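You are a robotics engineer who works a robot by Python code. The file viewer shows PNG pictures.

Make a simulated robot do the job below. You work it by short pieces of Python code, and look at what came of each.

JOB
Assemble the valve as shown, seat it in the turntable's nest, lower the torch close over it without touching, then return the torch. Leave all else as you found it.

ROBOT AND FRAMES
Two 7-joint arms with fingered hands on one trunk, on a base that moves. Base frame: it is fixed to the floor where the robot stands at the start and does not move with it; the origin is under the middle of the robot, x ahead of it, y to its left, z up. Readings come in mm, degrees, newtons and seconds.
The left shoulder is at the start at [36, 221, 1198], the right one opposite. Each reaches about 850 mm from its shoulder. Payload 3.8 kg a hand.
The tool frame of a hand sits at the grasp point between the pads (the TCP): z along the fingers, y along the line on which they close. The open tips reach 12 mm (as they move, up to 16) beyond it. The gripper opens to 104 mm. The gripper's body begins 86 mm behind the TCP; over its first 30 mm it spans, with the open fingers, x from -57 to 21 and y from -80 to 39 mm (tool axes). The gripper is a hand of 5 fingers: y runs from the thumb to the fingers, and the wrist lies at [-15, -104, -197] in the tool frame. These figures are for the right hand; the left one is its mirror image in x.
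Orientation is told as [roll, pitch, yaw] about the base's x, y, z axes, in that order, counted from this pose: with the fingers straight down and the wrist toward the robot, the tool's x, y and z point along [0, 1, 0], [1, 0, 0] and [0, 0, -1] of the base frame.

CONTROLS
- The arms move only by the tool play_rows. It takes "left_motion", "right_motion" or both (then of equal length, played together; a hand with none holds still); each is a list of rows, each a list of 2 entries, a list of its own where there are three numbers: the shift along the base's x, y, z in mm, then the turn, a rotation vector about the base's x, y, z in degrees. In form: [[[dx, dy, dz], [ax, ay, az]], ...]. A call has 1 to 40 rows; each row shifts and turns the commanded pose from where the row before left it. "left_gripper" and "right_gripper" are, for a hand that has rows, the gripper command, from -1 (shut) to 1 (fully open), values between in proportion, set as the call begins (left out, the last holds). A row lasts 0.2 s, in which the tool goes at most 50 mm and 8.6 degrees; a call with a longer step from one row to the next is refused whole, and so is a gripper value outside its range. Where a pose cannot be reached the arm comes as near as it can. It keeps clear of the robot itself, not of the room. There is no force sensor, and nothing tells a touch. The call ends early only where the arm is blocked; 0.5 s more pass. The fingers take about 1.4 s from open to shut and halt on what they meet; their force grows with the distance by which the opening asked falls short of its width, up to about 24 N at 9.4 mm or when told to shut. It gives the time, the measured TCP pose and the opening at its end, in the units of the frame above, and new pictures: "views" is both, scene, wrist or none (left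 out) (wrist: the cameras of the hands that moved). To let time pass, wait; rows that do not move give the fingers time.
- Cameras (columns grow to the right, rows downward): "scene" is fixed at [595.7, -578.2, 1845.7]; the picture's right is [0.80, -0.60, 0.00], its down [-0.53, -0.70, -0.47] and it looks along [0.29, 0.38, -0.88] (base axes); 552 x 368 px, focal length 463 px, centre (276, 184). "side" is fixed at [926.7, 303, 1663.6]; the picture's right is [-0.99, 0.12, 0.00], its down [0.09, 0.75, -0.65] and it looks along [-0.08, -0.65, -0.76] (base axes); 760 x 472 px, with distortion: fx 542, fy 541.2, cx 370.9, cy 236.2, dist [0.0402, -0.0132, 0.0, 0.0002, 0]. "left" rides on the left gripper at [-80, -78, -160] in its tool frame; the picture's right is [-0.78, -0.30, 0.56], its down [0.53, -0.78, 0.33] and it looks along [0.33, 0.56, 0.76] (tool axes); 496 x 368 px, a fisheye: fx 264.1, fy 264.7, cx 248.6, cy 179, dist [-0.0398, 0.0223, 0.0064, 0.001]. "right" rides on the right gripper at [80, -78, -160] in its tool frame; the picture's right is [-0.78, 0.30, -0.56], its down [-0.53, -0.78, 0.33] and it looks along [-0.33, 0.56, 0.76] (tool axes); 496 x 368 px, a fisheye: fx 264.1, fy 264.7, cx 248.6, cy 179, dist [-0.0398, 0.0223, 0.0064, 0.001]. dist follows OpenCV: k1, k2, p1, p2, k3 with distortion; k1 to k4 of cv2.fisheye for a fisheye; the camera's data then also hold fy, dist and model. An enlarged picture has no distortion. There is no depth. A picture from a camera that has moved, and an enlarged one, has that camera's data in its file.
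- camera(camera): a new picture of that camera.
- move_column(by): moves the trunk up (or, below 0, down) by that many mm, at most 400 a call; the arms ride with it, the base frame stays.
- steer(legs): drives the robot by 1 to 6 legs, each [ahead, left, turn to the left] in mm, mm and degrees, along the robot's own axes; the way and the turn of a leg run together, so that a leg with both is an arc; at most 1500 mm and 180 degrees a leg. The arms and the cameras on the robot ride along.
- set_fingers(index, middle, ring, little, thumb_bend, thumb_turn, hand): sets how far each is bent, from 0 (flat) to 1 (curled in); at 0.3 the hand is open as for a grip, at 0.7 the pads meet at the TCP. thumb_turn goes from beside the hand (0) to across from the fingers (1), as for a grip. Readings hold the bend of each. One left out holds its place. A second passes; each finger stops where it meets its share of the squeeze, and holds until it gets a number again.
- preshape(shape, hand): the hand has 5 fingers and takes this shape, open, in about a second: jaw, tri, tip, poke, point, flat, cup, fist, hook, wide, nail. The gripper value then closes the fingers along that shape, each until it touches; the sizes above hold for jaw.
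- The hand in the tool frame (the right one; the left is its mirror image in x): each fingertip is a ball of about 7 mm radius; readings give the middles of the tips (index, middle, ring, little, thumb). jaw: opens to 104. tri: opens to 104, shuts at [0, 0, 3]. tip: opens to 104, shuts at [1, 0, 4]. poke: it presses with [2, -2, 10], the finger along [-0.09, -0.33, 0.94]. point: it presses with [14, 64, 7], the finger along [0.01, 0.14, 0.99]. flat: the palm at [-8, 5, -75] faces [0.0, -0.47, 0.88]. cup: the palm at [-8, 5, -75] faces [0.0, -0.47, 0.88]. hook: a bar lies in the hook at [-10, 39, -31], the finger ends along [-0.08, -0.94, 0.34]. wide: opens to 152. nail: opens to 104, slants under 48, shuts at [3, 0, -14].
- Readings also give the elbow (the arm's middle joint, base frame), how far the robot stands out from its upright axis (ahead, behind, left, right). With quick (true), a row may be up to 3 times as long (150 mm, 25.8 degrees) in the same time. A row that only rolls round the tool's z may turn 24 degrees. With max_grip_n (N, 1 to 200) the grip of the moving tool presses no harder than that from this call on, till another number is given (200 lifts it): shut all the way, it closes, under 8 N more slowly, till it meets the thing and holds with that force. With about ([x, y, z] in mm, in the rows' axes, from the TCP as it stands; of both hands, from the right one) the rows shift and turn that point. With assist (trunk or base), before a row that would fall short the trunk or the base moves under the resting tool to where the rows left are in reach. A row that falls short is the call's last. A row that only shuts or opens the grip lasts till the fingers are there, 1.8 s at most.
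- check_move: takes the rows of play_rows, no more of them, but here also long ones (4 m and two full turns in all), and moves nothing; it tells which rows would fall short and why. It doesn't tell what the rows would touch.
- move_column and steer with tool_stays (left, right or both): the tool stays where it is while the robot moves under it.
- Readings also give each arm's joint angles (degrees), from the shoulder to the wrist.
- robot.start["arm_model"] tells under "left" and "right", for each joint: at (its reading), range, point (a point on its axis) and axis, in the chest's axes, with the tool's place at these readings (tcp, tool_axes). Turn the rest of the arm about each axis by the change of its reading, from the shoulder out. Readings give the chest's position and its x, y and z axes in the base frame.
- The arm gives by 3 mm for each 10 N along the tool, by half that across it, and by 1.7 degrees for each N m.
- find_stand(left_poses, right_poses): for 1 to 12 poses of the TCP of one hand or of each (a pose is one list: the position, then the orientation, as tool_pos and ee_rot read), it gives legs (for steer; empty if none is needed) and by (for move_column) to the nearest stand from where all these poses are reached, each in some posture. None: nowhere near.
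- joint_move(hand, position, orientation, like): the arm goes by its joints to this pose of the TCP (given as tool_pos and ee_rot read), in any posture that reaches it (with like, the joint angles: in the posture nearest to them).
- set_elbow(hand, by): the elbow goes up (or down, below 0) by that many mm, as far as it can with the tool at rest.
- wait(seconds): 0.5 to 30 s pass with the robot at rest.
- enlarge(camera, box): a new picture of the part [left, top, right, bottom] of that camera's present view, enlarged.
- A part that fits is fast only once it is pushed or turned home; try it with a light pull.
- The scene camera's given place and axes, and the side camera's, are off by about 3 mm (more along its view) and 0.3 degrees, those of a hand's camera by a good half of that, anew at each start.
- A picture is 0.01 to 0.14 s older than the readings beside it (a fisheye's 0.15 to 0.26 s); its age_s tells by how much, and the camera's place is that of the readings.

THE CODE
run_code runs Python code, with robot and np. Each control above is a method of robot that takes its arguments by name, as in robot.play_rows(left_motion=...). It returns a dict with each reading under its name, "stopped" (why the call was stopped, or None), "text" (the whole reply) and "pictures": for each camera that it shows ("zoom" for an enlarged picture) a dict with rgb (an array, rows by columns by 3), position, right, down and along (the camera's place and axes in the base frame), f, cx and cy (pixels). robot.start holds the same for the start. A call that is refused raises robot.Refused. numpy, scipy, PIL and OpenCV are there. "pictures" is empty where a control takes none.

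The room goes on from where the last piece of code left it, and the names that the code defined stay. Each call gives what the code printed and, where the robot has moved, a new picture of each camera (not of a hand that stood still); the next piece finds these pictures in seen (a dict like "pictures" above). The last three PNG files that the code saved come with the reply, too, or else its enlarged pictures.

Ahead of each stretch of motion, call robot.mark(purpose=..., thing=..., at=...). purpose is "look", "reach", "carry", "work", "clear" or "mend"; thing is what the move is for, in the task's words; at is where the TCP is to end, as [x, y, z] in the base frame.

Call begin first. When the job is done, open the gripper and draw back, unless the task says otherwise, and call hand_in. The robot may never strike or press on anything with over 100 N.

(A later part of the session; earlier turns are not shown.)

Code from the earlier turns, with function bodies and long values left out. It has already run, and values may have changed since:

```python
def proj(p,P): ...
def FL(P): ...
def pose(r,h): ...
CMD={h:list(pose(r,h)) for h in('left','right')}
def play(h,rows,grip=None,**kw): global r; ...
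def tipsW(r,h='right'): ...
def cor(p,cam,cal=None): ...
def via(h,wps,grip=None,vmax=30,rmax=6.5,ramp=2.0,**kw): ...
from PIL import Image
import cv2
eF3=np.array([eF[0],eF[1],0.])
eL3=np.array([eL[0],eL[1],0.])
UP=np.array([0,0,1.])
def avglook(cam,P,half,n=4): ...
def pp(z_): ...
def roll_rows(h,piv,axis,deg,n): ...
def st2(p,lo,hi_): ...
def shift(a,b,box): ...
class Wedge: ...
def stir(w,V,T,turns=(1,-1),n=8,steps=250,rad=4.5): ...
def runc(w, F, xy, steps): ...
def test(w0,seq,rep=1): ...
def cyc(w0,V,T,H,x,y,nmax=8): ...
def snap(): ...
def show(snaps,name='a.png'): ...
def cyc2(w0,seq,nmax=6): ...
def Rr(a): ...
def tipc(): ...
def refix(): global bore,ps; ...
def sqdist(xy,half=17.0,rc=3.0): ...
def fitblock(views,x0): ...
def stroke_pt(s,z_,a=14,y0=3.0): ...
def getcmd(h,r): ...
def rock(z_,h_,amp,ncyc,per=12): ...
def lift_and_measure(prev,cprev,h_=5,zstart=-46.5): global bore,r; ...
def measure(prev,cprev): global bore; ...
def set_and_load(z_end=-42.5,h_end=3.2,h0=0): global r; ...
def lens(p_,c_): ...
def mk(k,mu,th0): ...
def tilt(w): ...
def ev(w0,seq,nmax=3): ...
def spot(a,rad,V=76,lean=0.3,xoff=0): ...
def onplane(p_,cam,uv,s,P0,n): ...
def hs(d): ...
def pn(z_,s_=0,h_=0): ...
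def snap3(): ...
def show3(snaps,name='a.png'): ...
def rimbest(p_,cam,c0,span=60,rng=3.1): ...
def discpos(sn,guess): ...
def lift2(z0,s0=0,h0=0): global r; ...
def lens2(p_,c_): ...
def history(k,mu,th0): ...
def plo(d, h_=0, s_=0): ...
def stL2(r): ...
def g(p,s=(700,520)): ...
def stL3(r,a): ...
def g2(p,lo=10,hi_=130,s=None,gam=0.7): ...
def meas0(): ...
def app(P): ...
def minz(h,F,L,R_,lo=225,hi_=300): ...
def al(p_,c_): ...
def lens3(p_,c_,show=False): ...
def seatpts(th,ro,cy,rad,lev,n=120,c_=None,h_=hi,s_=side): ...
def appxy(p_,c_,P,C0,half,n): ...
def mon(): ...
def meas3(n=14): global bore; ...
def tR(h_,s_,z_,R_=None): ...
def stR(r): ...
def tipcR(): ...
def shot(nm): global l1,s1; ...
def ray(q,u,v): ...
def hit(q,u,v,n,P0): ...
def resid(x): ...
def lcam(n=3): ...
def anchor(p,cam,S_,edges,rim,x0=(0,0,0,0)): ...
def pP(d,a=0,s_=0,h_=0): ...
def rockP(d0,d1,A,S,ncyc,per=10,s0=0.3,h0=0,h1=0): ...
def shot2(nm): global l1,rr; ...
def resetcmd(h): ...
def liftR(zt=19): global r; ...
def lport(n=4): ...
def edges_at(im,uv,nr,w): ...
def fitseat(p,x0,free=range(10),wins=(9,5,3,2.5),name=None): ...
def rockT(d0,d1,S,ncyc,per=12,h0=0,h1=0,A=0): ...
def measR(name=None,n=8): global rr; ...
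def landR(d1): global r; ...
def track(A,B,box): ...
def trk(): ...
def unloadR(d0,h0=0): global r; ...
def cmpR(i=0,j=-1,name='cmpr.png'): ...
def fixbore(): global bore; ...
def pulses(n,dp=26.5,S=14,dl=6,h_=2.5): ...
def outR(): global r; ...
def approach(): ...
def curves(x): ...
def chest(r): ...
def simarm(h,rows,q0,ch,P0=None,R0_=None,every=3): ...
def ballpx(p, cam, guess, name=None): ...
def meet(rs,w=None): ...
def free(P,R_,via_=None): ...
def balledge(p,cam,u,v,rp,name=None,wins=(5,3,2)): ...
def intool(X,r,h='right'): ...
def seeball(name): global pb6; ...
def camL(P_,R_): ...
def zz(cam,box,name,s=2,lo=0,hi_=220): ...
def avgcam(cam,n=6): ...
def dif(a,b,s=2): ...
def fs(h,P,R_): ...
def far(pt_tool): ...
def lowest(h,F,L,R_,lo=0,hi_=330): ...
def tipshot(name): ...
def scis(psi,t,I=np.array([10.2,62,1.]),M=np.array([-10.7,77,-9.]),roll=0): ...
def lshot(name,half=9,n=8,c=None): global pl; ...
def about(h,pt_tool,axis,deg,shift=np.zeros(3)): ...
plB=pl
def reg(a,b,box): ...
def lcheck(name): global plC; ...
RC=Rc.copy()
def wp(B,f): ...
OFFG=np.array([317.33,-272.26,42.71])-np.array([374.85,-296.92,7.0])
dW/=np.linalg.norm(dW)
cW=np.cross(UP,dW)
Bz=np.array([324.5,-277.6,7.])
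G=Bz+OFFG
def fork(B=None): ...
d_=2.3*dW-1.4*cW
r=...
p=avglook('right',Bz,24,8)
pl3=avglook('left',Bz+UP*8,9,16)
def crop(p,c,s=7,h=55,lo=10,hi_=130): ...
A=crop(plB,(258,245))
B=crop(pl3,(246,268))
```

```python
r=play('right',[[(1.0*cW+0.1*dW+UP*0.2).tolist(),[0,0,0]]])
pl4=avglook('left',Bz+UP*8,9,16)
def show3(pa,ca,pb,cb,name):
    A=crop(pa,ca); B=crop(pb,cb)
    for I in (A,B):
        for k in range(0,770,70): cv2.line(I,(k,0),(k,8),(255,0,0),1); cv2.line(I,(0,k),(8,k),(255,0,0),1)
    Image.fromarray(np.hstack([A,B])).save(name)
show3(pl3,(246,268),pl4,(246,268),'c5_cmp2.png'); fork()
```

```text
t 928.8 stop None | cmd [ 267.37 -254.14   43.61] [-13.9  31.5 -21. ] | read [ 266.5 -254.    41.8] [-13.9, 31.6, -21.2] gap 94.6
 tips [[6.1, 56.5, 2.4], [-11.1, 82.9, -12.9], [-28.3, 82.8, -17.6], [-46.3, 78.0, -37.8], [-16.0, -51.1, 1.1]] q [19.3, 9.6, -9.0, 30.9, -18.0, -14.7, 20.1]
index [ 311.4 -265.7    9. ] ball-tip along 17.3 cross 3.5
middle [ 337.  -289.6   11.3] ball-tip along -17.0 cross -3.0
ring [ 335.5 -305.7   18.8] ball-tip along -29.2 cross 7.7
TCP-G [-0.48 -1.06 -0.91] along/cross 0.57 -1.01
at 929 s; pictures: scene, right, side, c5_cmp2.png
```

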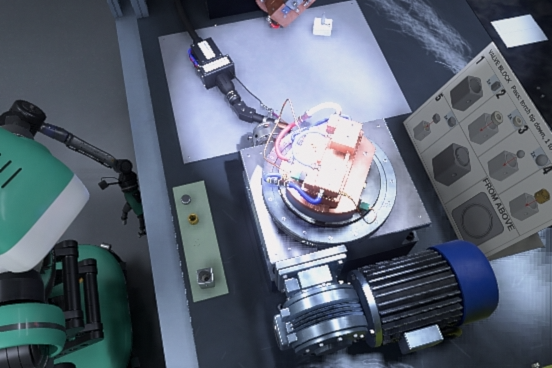

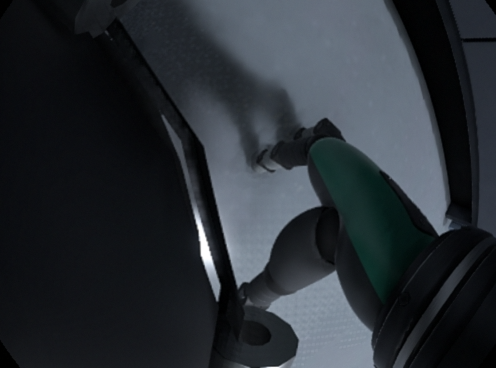

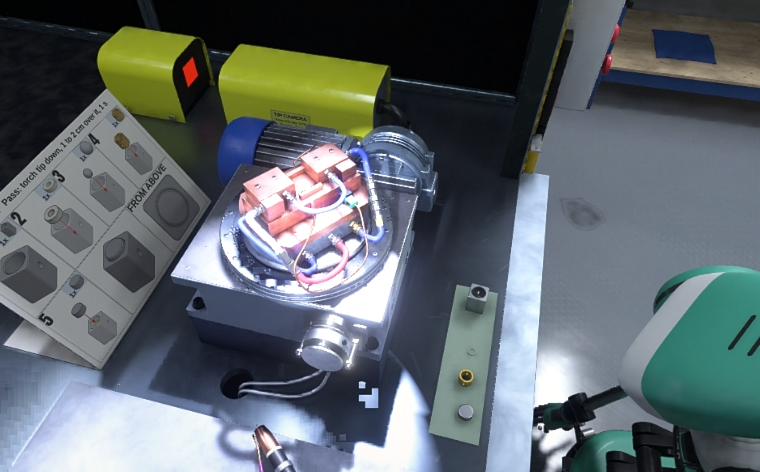

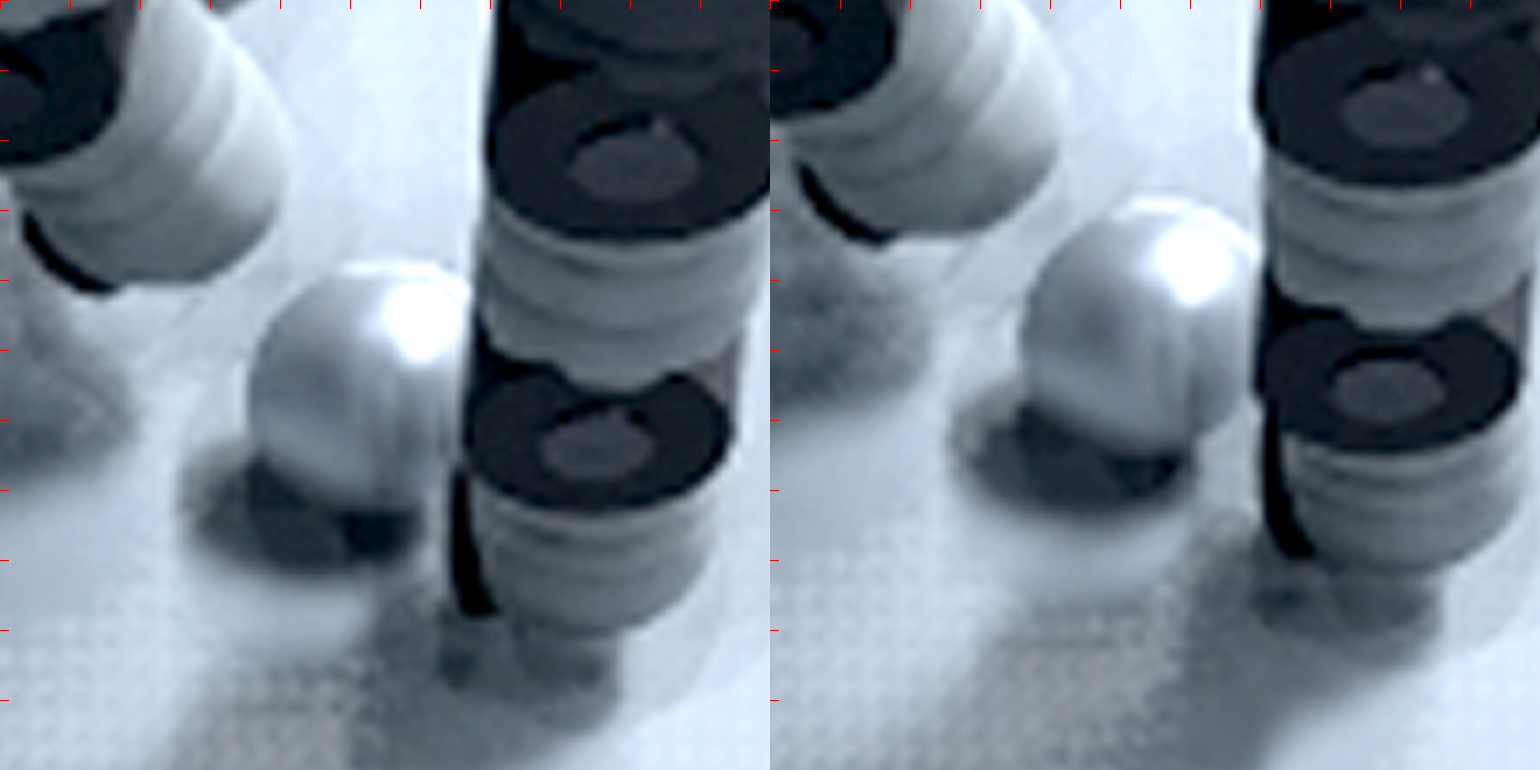

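```python
print(r['text'])
rr=robot.camera(camera='right'); print({k:rr[k] for k in rr if k.startswith('right_') or k=='clock'})
p4=avglook('right',Bz,24,8)
Image.fromarray(np.hstack([g2(p,0,110,1),g2(p4,0,110,1)])).resize((1984,992)).save('c5_h4.png')
```

```text
clock: 928.8
left_tool_pos: [579.8, 230.6, 330.7]
left_ee_rot: [-35.1, 0.0, -70.0]
left_finger_gap: 64.3
left_shape: tri
left_bend: [0.45, 0.46, 0.95, 0.96, 0.45, 0.99]
left_fingertips: [[-8.8, 38.8, 3.8], [9.5, 39.5, 4.0], [25.2, -6.7, -55.3], [37.0, -8.6, -62.4], [0.1, -39.6, 2.8]]
left_joint angles: [8.2, 62.9, -29.3, 95.2, -60.4, 44.2, 114.0]
left_elbow: [494.5, 515.7, 727.7]
right_tool_pos: [266.5, -254.0, 41.8]
right_ee_rot: [-13.9, 31.6, -21.2]
right_finger_gap: 94.6
right_shape: fingers
right_bend: [0.31, 0.16, 0.13, 0.0, 0.33, 1.0]
right_fingertips: [[6.1, 56.5, 2.4], [-11.1, 82.9, -12.9], [-28.3, 82.8, -17.6], [-46.3, 78.0, -37.8], [-16.0, -51.1, 1.1]]
right_joint angles: [19.3, 9.6, -9.0, 30.9, -18.0, -14.7, 20.1]
right_elbow: [224.1, -175.7, 579.9]
right joints allow a turn about the tool's z of: [0.0, 0.0]
trunk travel left (down, up): [-1.0, 456.0]
robot x, y, heading: [213.5, 119.2, -21.3]
stands out: [396.0, 348.0, 548.0, 367.0]
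chest position: [317.9, 75.6, 892.4]
chest axes: [[0.8001, -0.3137, -0.5113], [0.3649, 0.931, -0.0001], [0.4761, -0.1866, 0.8594]]
{}
at 929 s; pictures: c5_h4.png
```

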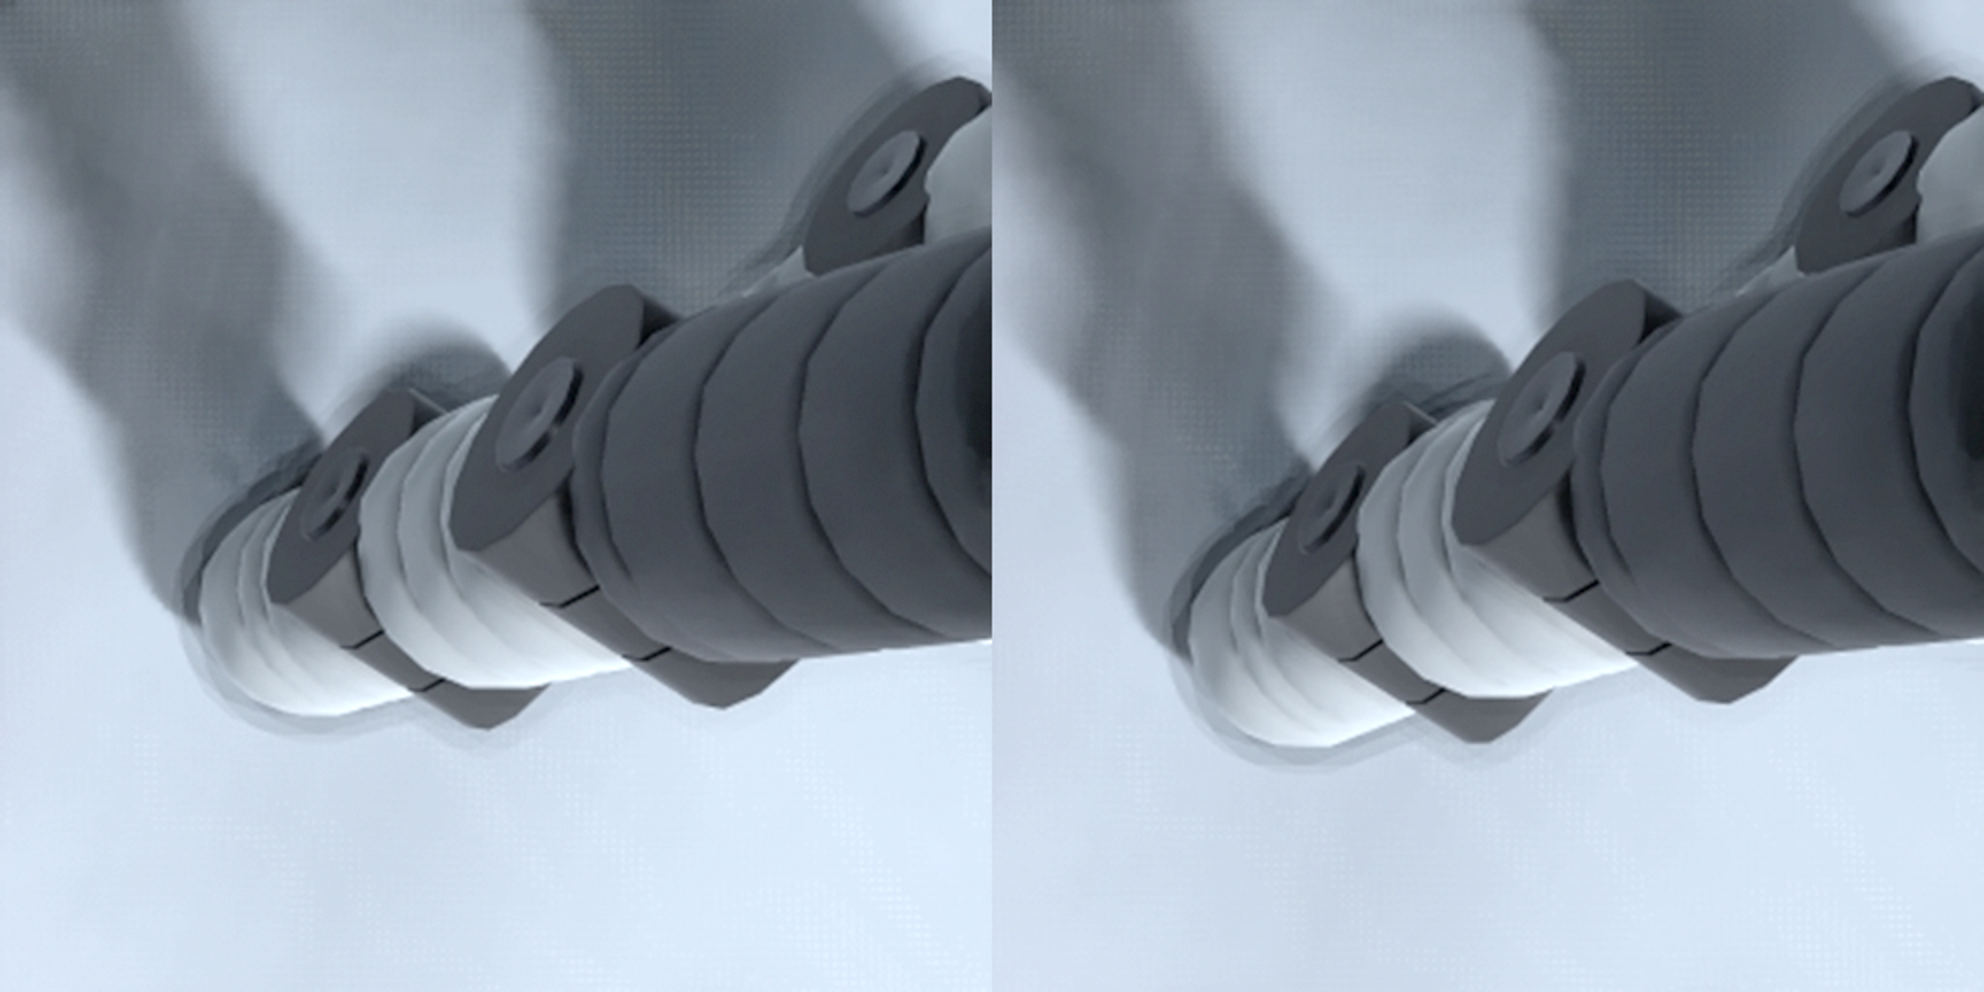

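```python
r=play('right',[[(UP*1.2).tolist(),[0,0,0]]])
pl5=avglook('left',Bz+UP*8,9,16)
show3(pl4,(246,260),pl5,(246,260),'c5_cmp3.png'); fork(); print(r['right_bend'])
print(pl4['cx'],pl4['cy'],pl5['cx'],pl5['cy'])
```

```text
t 929.4 stop None | cmd [ 267.37 -254.14   44.81] [-13.9  31.5 -21. ] | read [ 268.9 -252.9   43.5] [-13.9, 31.6, -21.2] gap 94.8
 tips [[6.1, 56.5, 2.4], [-11.1, 82.9, -12.9], [-28.3, 82.8, -17.6], [-46.3, 78.0, -37.8], [-16.0, -51.1, 1.1]] q [18.8, 9.7, -9.1, 32.1, -17.4, -15.3, 19.8]
index [ 313.8 -264.6   10.7] ball-tip along 16.8 cross 0.9
middle [ 339.4 -288.5   13. ] ball-tip along -17.6 cross -5.6
ring [ 337.9 -304.6   20.5] ball-tip along -29.7 cross 5.1
TCP-G [1.92 0.04 0.79] along/cross 1.1 1.57
[0.31, 0.16, 0.13, 0.0, 0.33, 1.0]
-464.1 714.4 -464.5 722.7
at 929 s; pictures: scene, side, c5_cmp3.png
```

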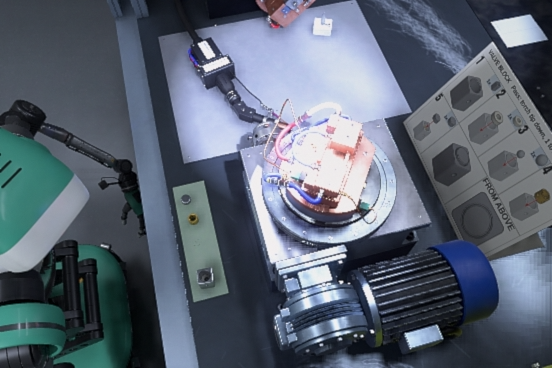

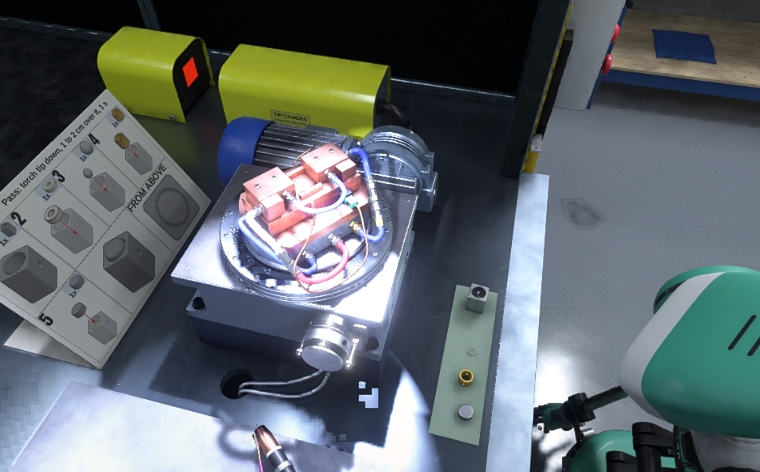

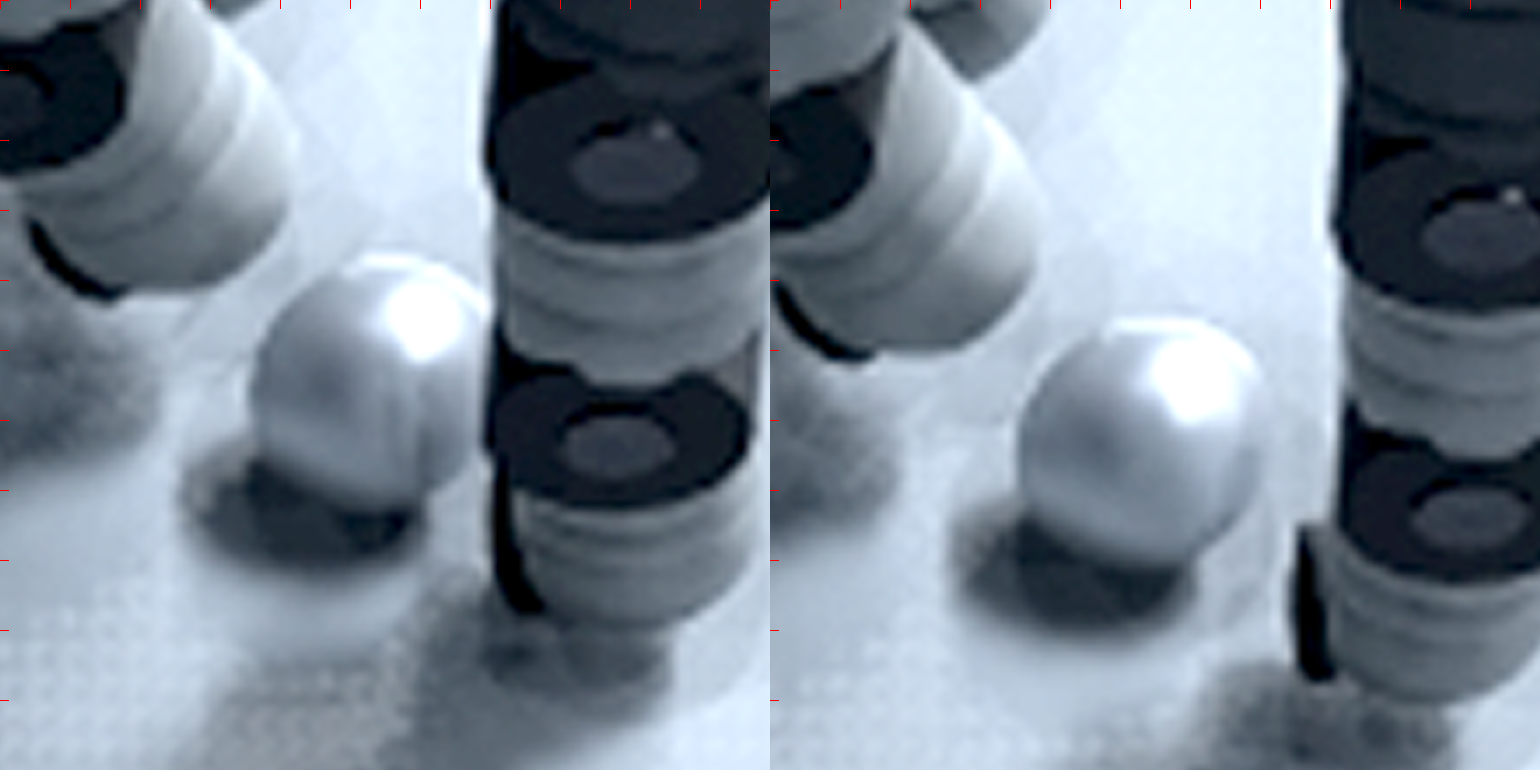

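```python
r=robot.wait(seconds=0.5); print(r['right_bend'],r['right_fingertips'],r['right_tool_pos'],r['right_ee_rot'])
pl6=avglook('left',Bz+UP*8,9,16)
show3(pl5,(246,268),pl6,(246,268),'c5_cmp4.png'); fork()
p6=avglook('right',Bz,24,8)
Image.fromarray(np.hstack([g2(p4,0,110,1),g2(p6,0,110,1)])).resize((1984,992)).save('c5_h6.png')
```

```text
[0.31, 0.16, 0.13, 0.0, 0.33, 1.0] [[6.1, 56.5, 2.4], [-11.1, 82.9, -12.9], [-28.3, 82.8, -17.6], [-46.3, 78.0, -37.8], [-16.0, -51.1, 1.1]] [268.5, -252.9, 43.5] [-13.9, 31.6, -21.2]
index [ 313.4 -264.6   10.7] ball-tip along 17.0 cross 1.2
middle [ 339.  -288.5   13. ] ball-tip along -17.3 cross -5.3
ring [ 337.5 -304.6   20.5] ball-tip along -29.5 cross 5.4
TCP-G [1.52 0.04 0.79] along/cross 0.87 1.25
at 930 s; pictures: scene, side, c5_cmp4.png, c5_h6.png
```

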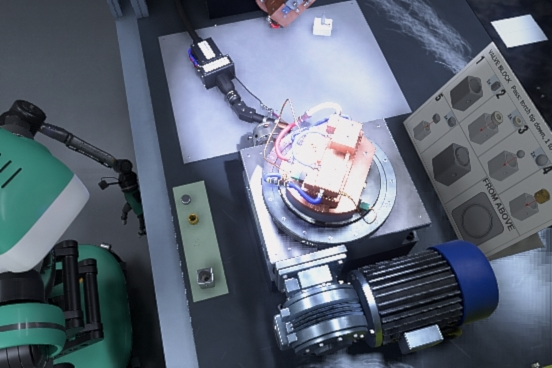

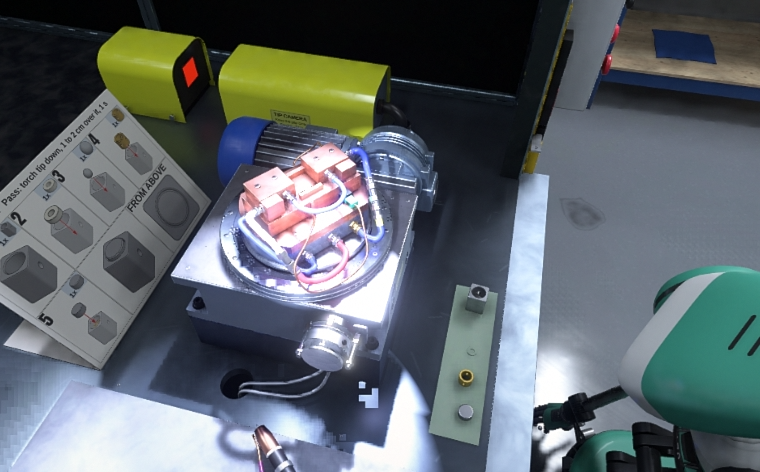

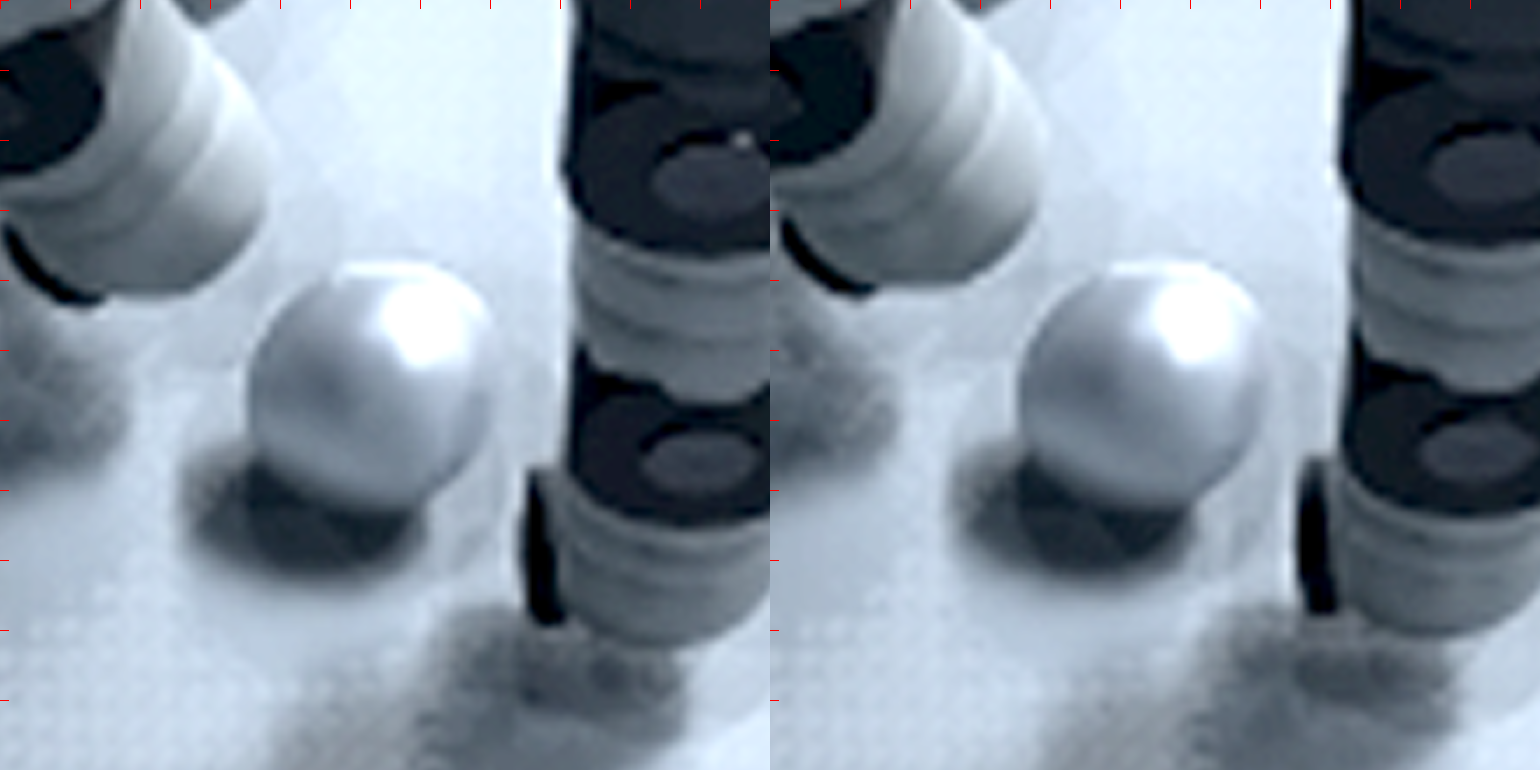

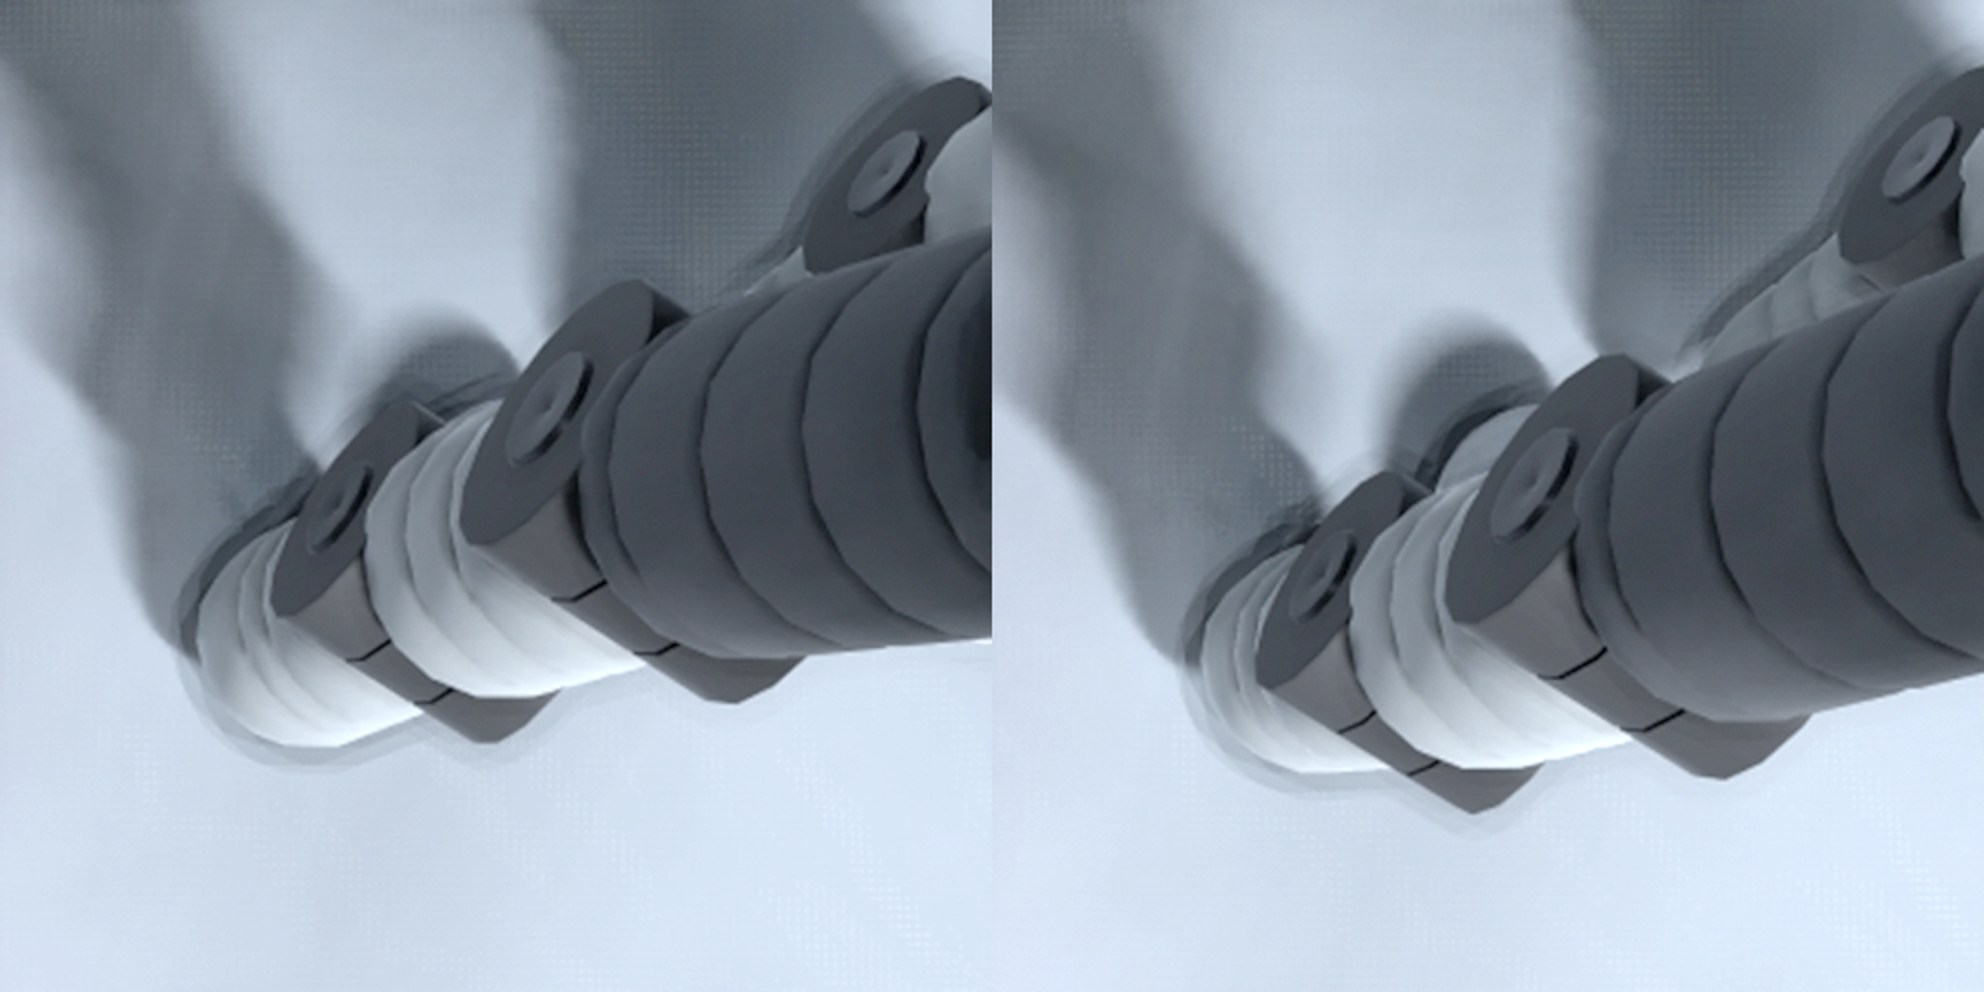

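```python
q6=cor(pl6,'left')
J=np.array([(proj(q6,Bz+e)[0]-proj(q6,Bz)[0])*7 for e in (eF3,eL3,UP,dW,cW)]); print('px(x7) per mm F,L,z,dW,cW\n',J.round(1))
# whiten: resample the view onto a plane square to the ray, 14 px/mm
def ortho(p,C,s=14,h=30,cam='left',lo=10,hi_=130):
    q=cor(p,cam); v=C-q['position']; v/=np.linalg.norm(v); ex=np.cross(v,UP); ex/=np.linalg.norm(ex); ey=np.cross(v,ex)
    g=(np.arange(2*h*s)-h*s)/s; X,Y=np.meshgrid(g,g); P=C+X[...,None]*ex+Y[...,None]*ey
    uv=proj(q,P.reshape(-1,3)).reshape(X.shape+(2,)).astype(np.float32)-0.5
    return cv2.remap(g2(p,lo,hi_),uv[...,0],uv[...,1],cv2.INTER_CUBIC),v,ex,ey
def ballC(p,uv,dist=None,z=None):
    o,d=ray(cor(p,'left'),*uv); return o+d*(dist if dist else (z-o[2])/d[2])
CB=ballC(plB,(258-55+382/7+0.5,245-55+372/7+0.5),z=19); C6=ballC(pl6,(246-55+372/7+0.5,268-55+388/7+0.5),z=7)
print(CB,C6)
IB,vB,exB,eyB=ortho(plB,CB,s=16,h=25); I6,v6,ex6,ey6=ortho(pl6,C6,s=16,h=25)
print(FL(vB),FL(exB),FL(eyB)); print(FL(v6),FL(ex6),FL(ey6))
def grid(I,s=16,h=25):
    I=I.copy()
    for k in range(-h,h+1,5):
        for m in range(-h,h+1,5): cv2.drawMarker(I,((k+h)*s,(m+h)*s),(255,0,0),cv2.MARKER_CROSS,5,1)
    cv2.circle(I,(h*s,h*s),7*s,(255,255,0),1,cv2.LINE_AA); return I
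Image.fromarray(np.hstack([grid(IB),grid(I6)])).save('c5_or1.png')
```

```text
px(x7) per mm F,L,z,dW,cW
 [[-17.5  -4.8]
 [ -3.8  10.7]
 [  5.4 -13.7]
 [-12.9  -9.7]
 [-12.5   6.6]]
[ 371.84 -296.63   19.  ] [ 324.17 -280.07    7.  ]
[-0.02 -0.79 -0.61] [-1.    0.03  0.  ] [ 0.02  0.61 -0.79]
[-0.02 -0.79 -0.61] [-1.    0.02  0.  ] [ 0.01  0.61 -0.79]
at 930 s; pictures: c5_or1.png
```

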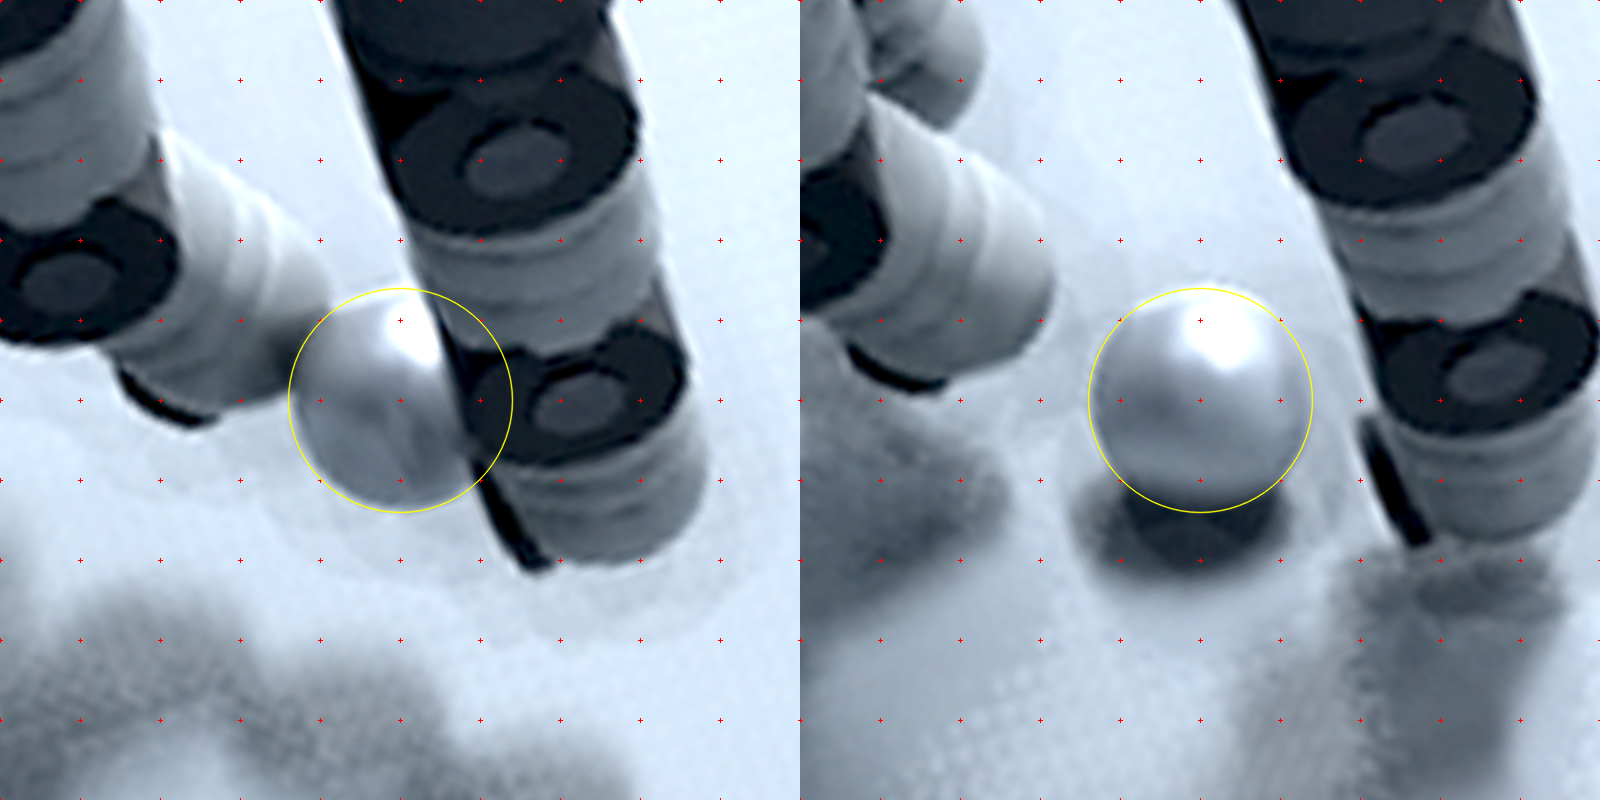

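```python
r=play('right',[[(-1.0*eF3+2.2*eL3).tolist(),[0,0,0]]])
r=robot.set_fingers(hand='right',index=0.28); print(r['right_bend'],r['right_fingertips'][:2],r['right_tool_pos'])
def side(name,C=None,n=14,ref=True):
    global pls,Is
    pls=avglook('left',Bz+UP*8,9,n); Is,_,_,_=ortho(pls,C6 if C is None else C,s=16,h=25)
    Image.fromarray(np.hstack([grid(IB),grid(Is)])).save(name)
side('c5_or2.png')
```

```text
t 930.3 stop None | cmd [ 267.26 -251.73   44.81] [-13.9  31.5 -21. ] | read [ 267.7 -252.6   44.5] [-13.9, 31.6, -21.2] gap 94.8
 tips [[6.1, 56.5, 2.4], [-11.1, 82.9, -12.9], [-28.3, 82.8, -17.6], [-46.3, 78.0, -37.8], [-16.0, -51.1, 1.1]] q [18.3, 9.7, -9.1, 33.0, -17.4, -15.8, 19.8]
[0.31, 0.16, 0.13, 0.0, 0.33, 1.0] [[6.1, 56.5, 2.4], [-11.1, 82.9, -12.9]] [267.7, -252.4, 44.5]
at 931 s; pictures: scene, side, c5_or2.png
```

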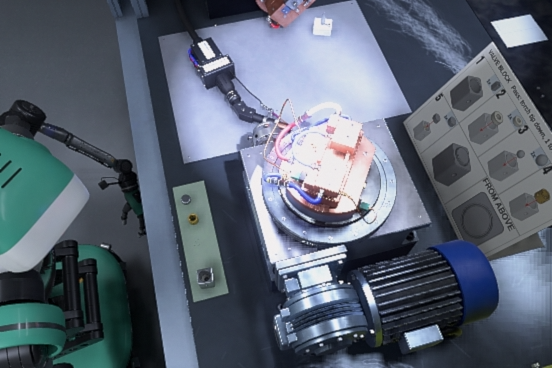

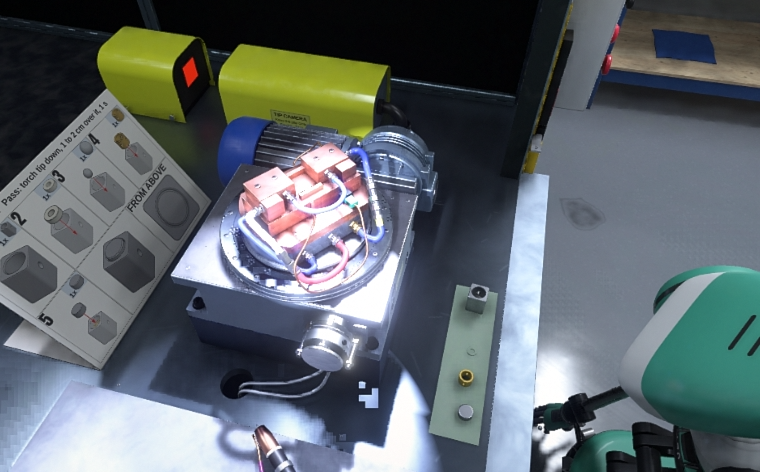

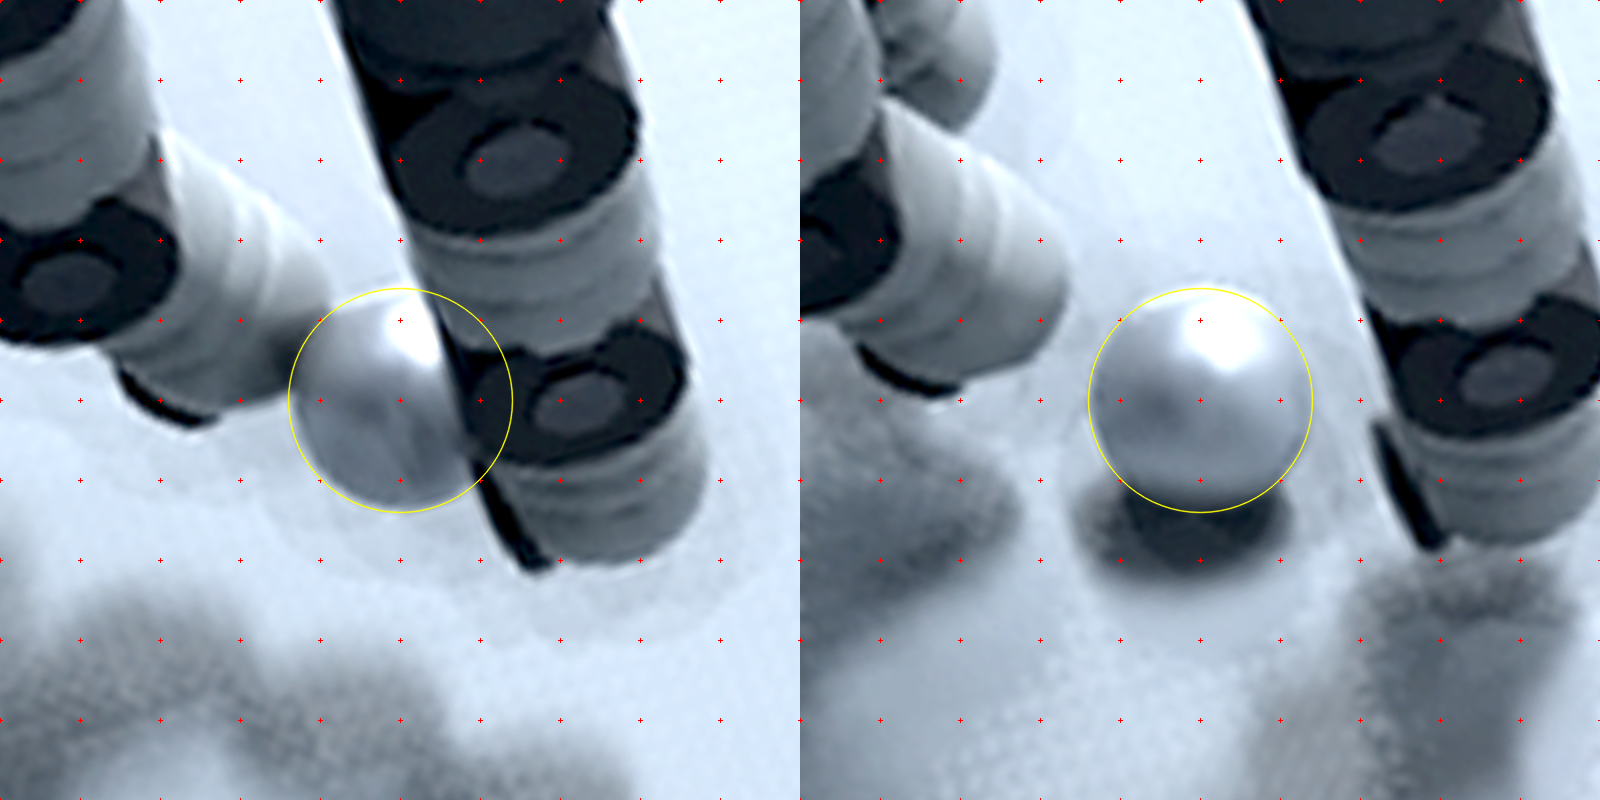

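```python
r=robot.set_fingers(hand='right',index=0.25); print(r['right_bend'],r['right_fingertips'][:2],r['right_tool_pos'])
side('c5_or3.png')
```

```text
[0.26, 0.16, 0.13, 0.0, 0.33, 1.0] [[7.6, 62.4, 1.3], [-11.1, 82.9, -12.9]] [267.6, -252.4, 44.5]
at 932 s; pictures: scene, right, side, c5_or3.png
```

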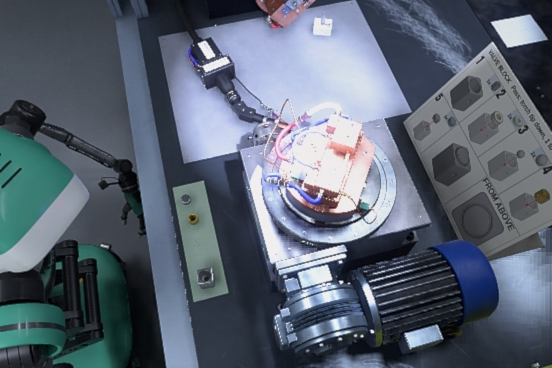

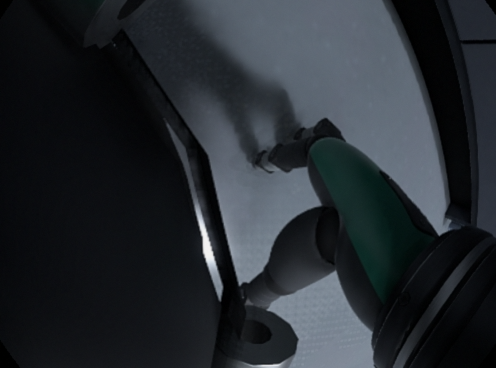

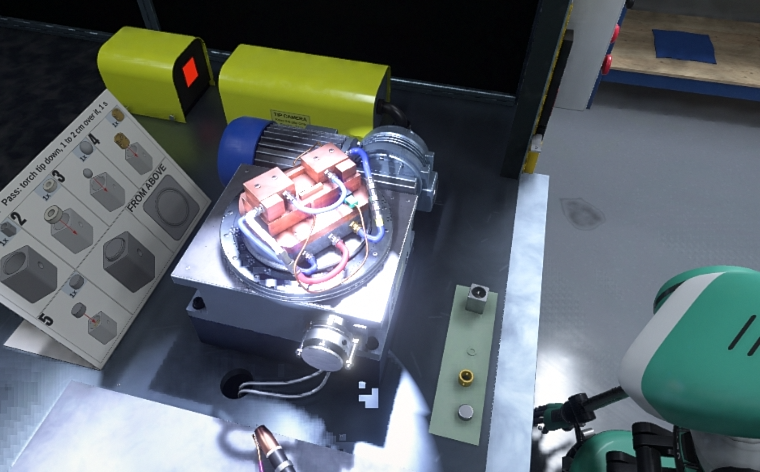

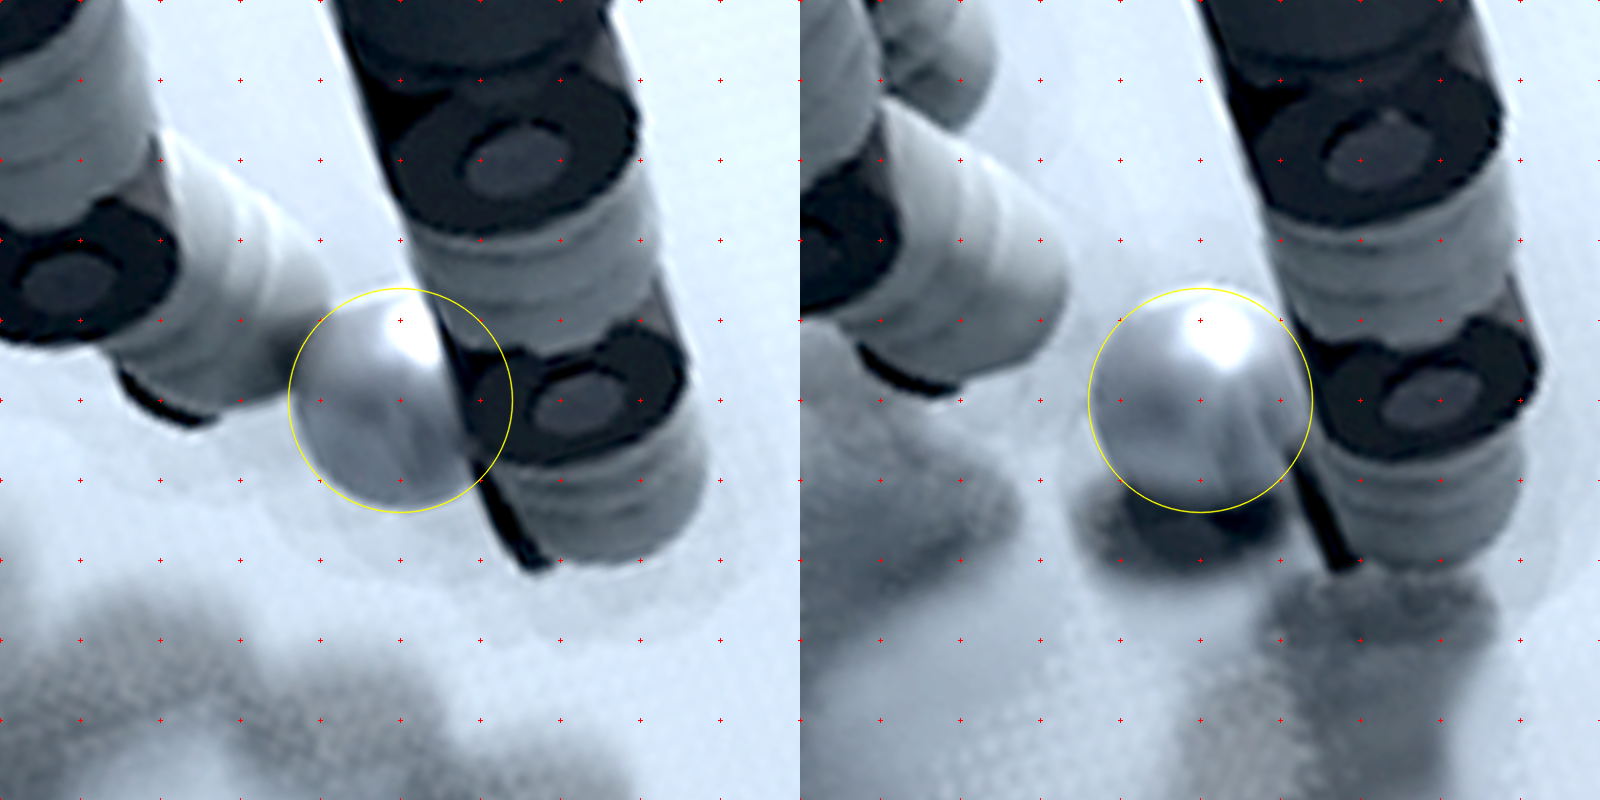

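```python
r=play('right',[[(-UP*1.0-0.4*eL3).tolist(),[0,0,0]]],max_grip_n=5)
side('c5_or4.png'); print(r['right_bend'])
```

```text
t 932.8 stop None | cmd [ 267.11 -252.1    43.81] [-13.9  31.5 -21. ] | read [ 267.3 -251.4   43.2] [-13.9, 31.6, -21.2] gap 104.6
 tips [[7.5, 61.2, 1.1], [-11.1, 82.9, -12.9], [-28.3, 82.8, -17.6], [-46.3, 78.0, -37.8], [-13.8, -54.6, -0.2]] q [18.9, 9.5, -8.9, 31.7, -18.2, -15.1, 20.2]
[0.27, 0.16, 0.13, 0.0, 0.33, 1.0]
at 933 s; pictures: scene, right, side, c5_or4.png
```

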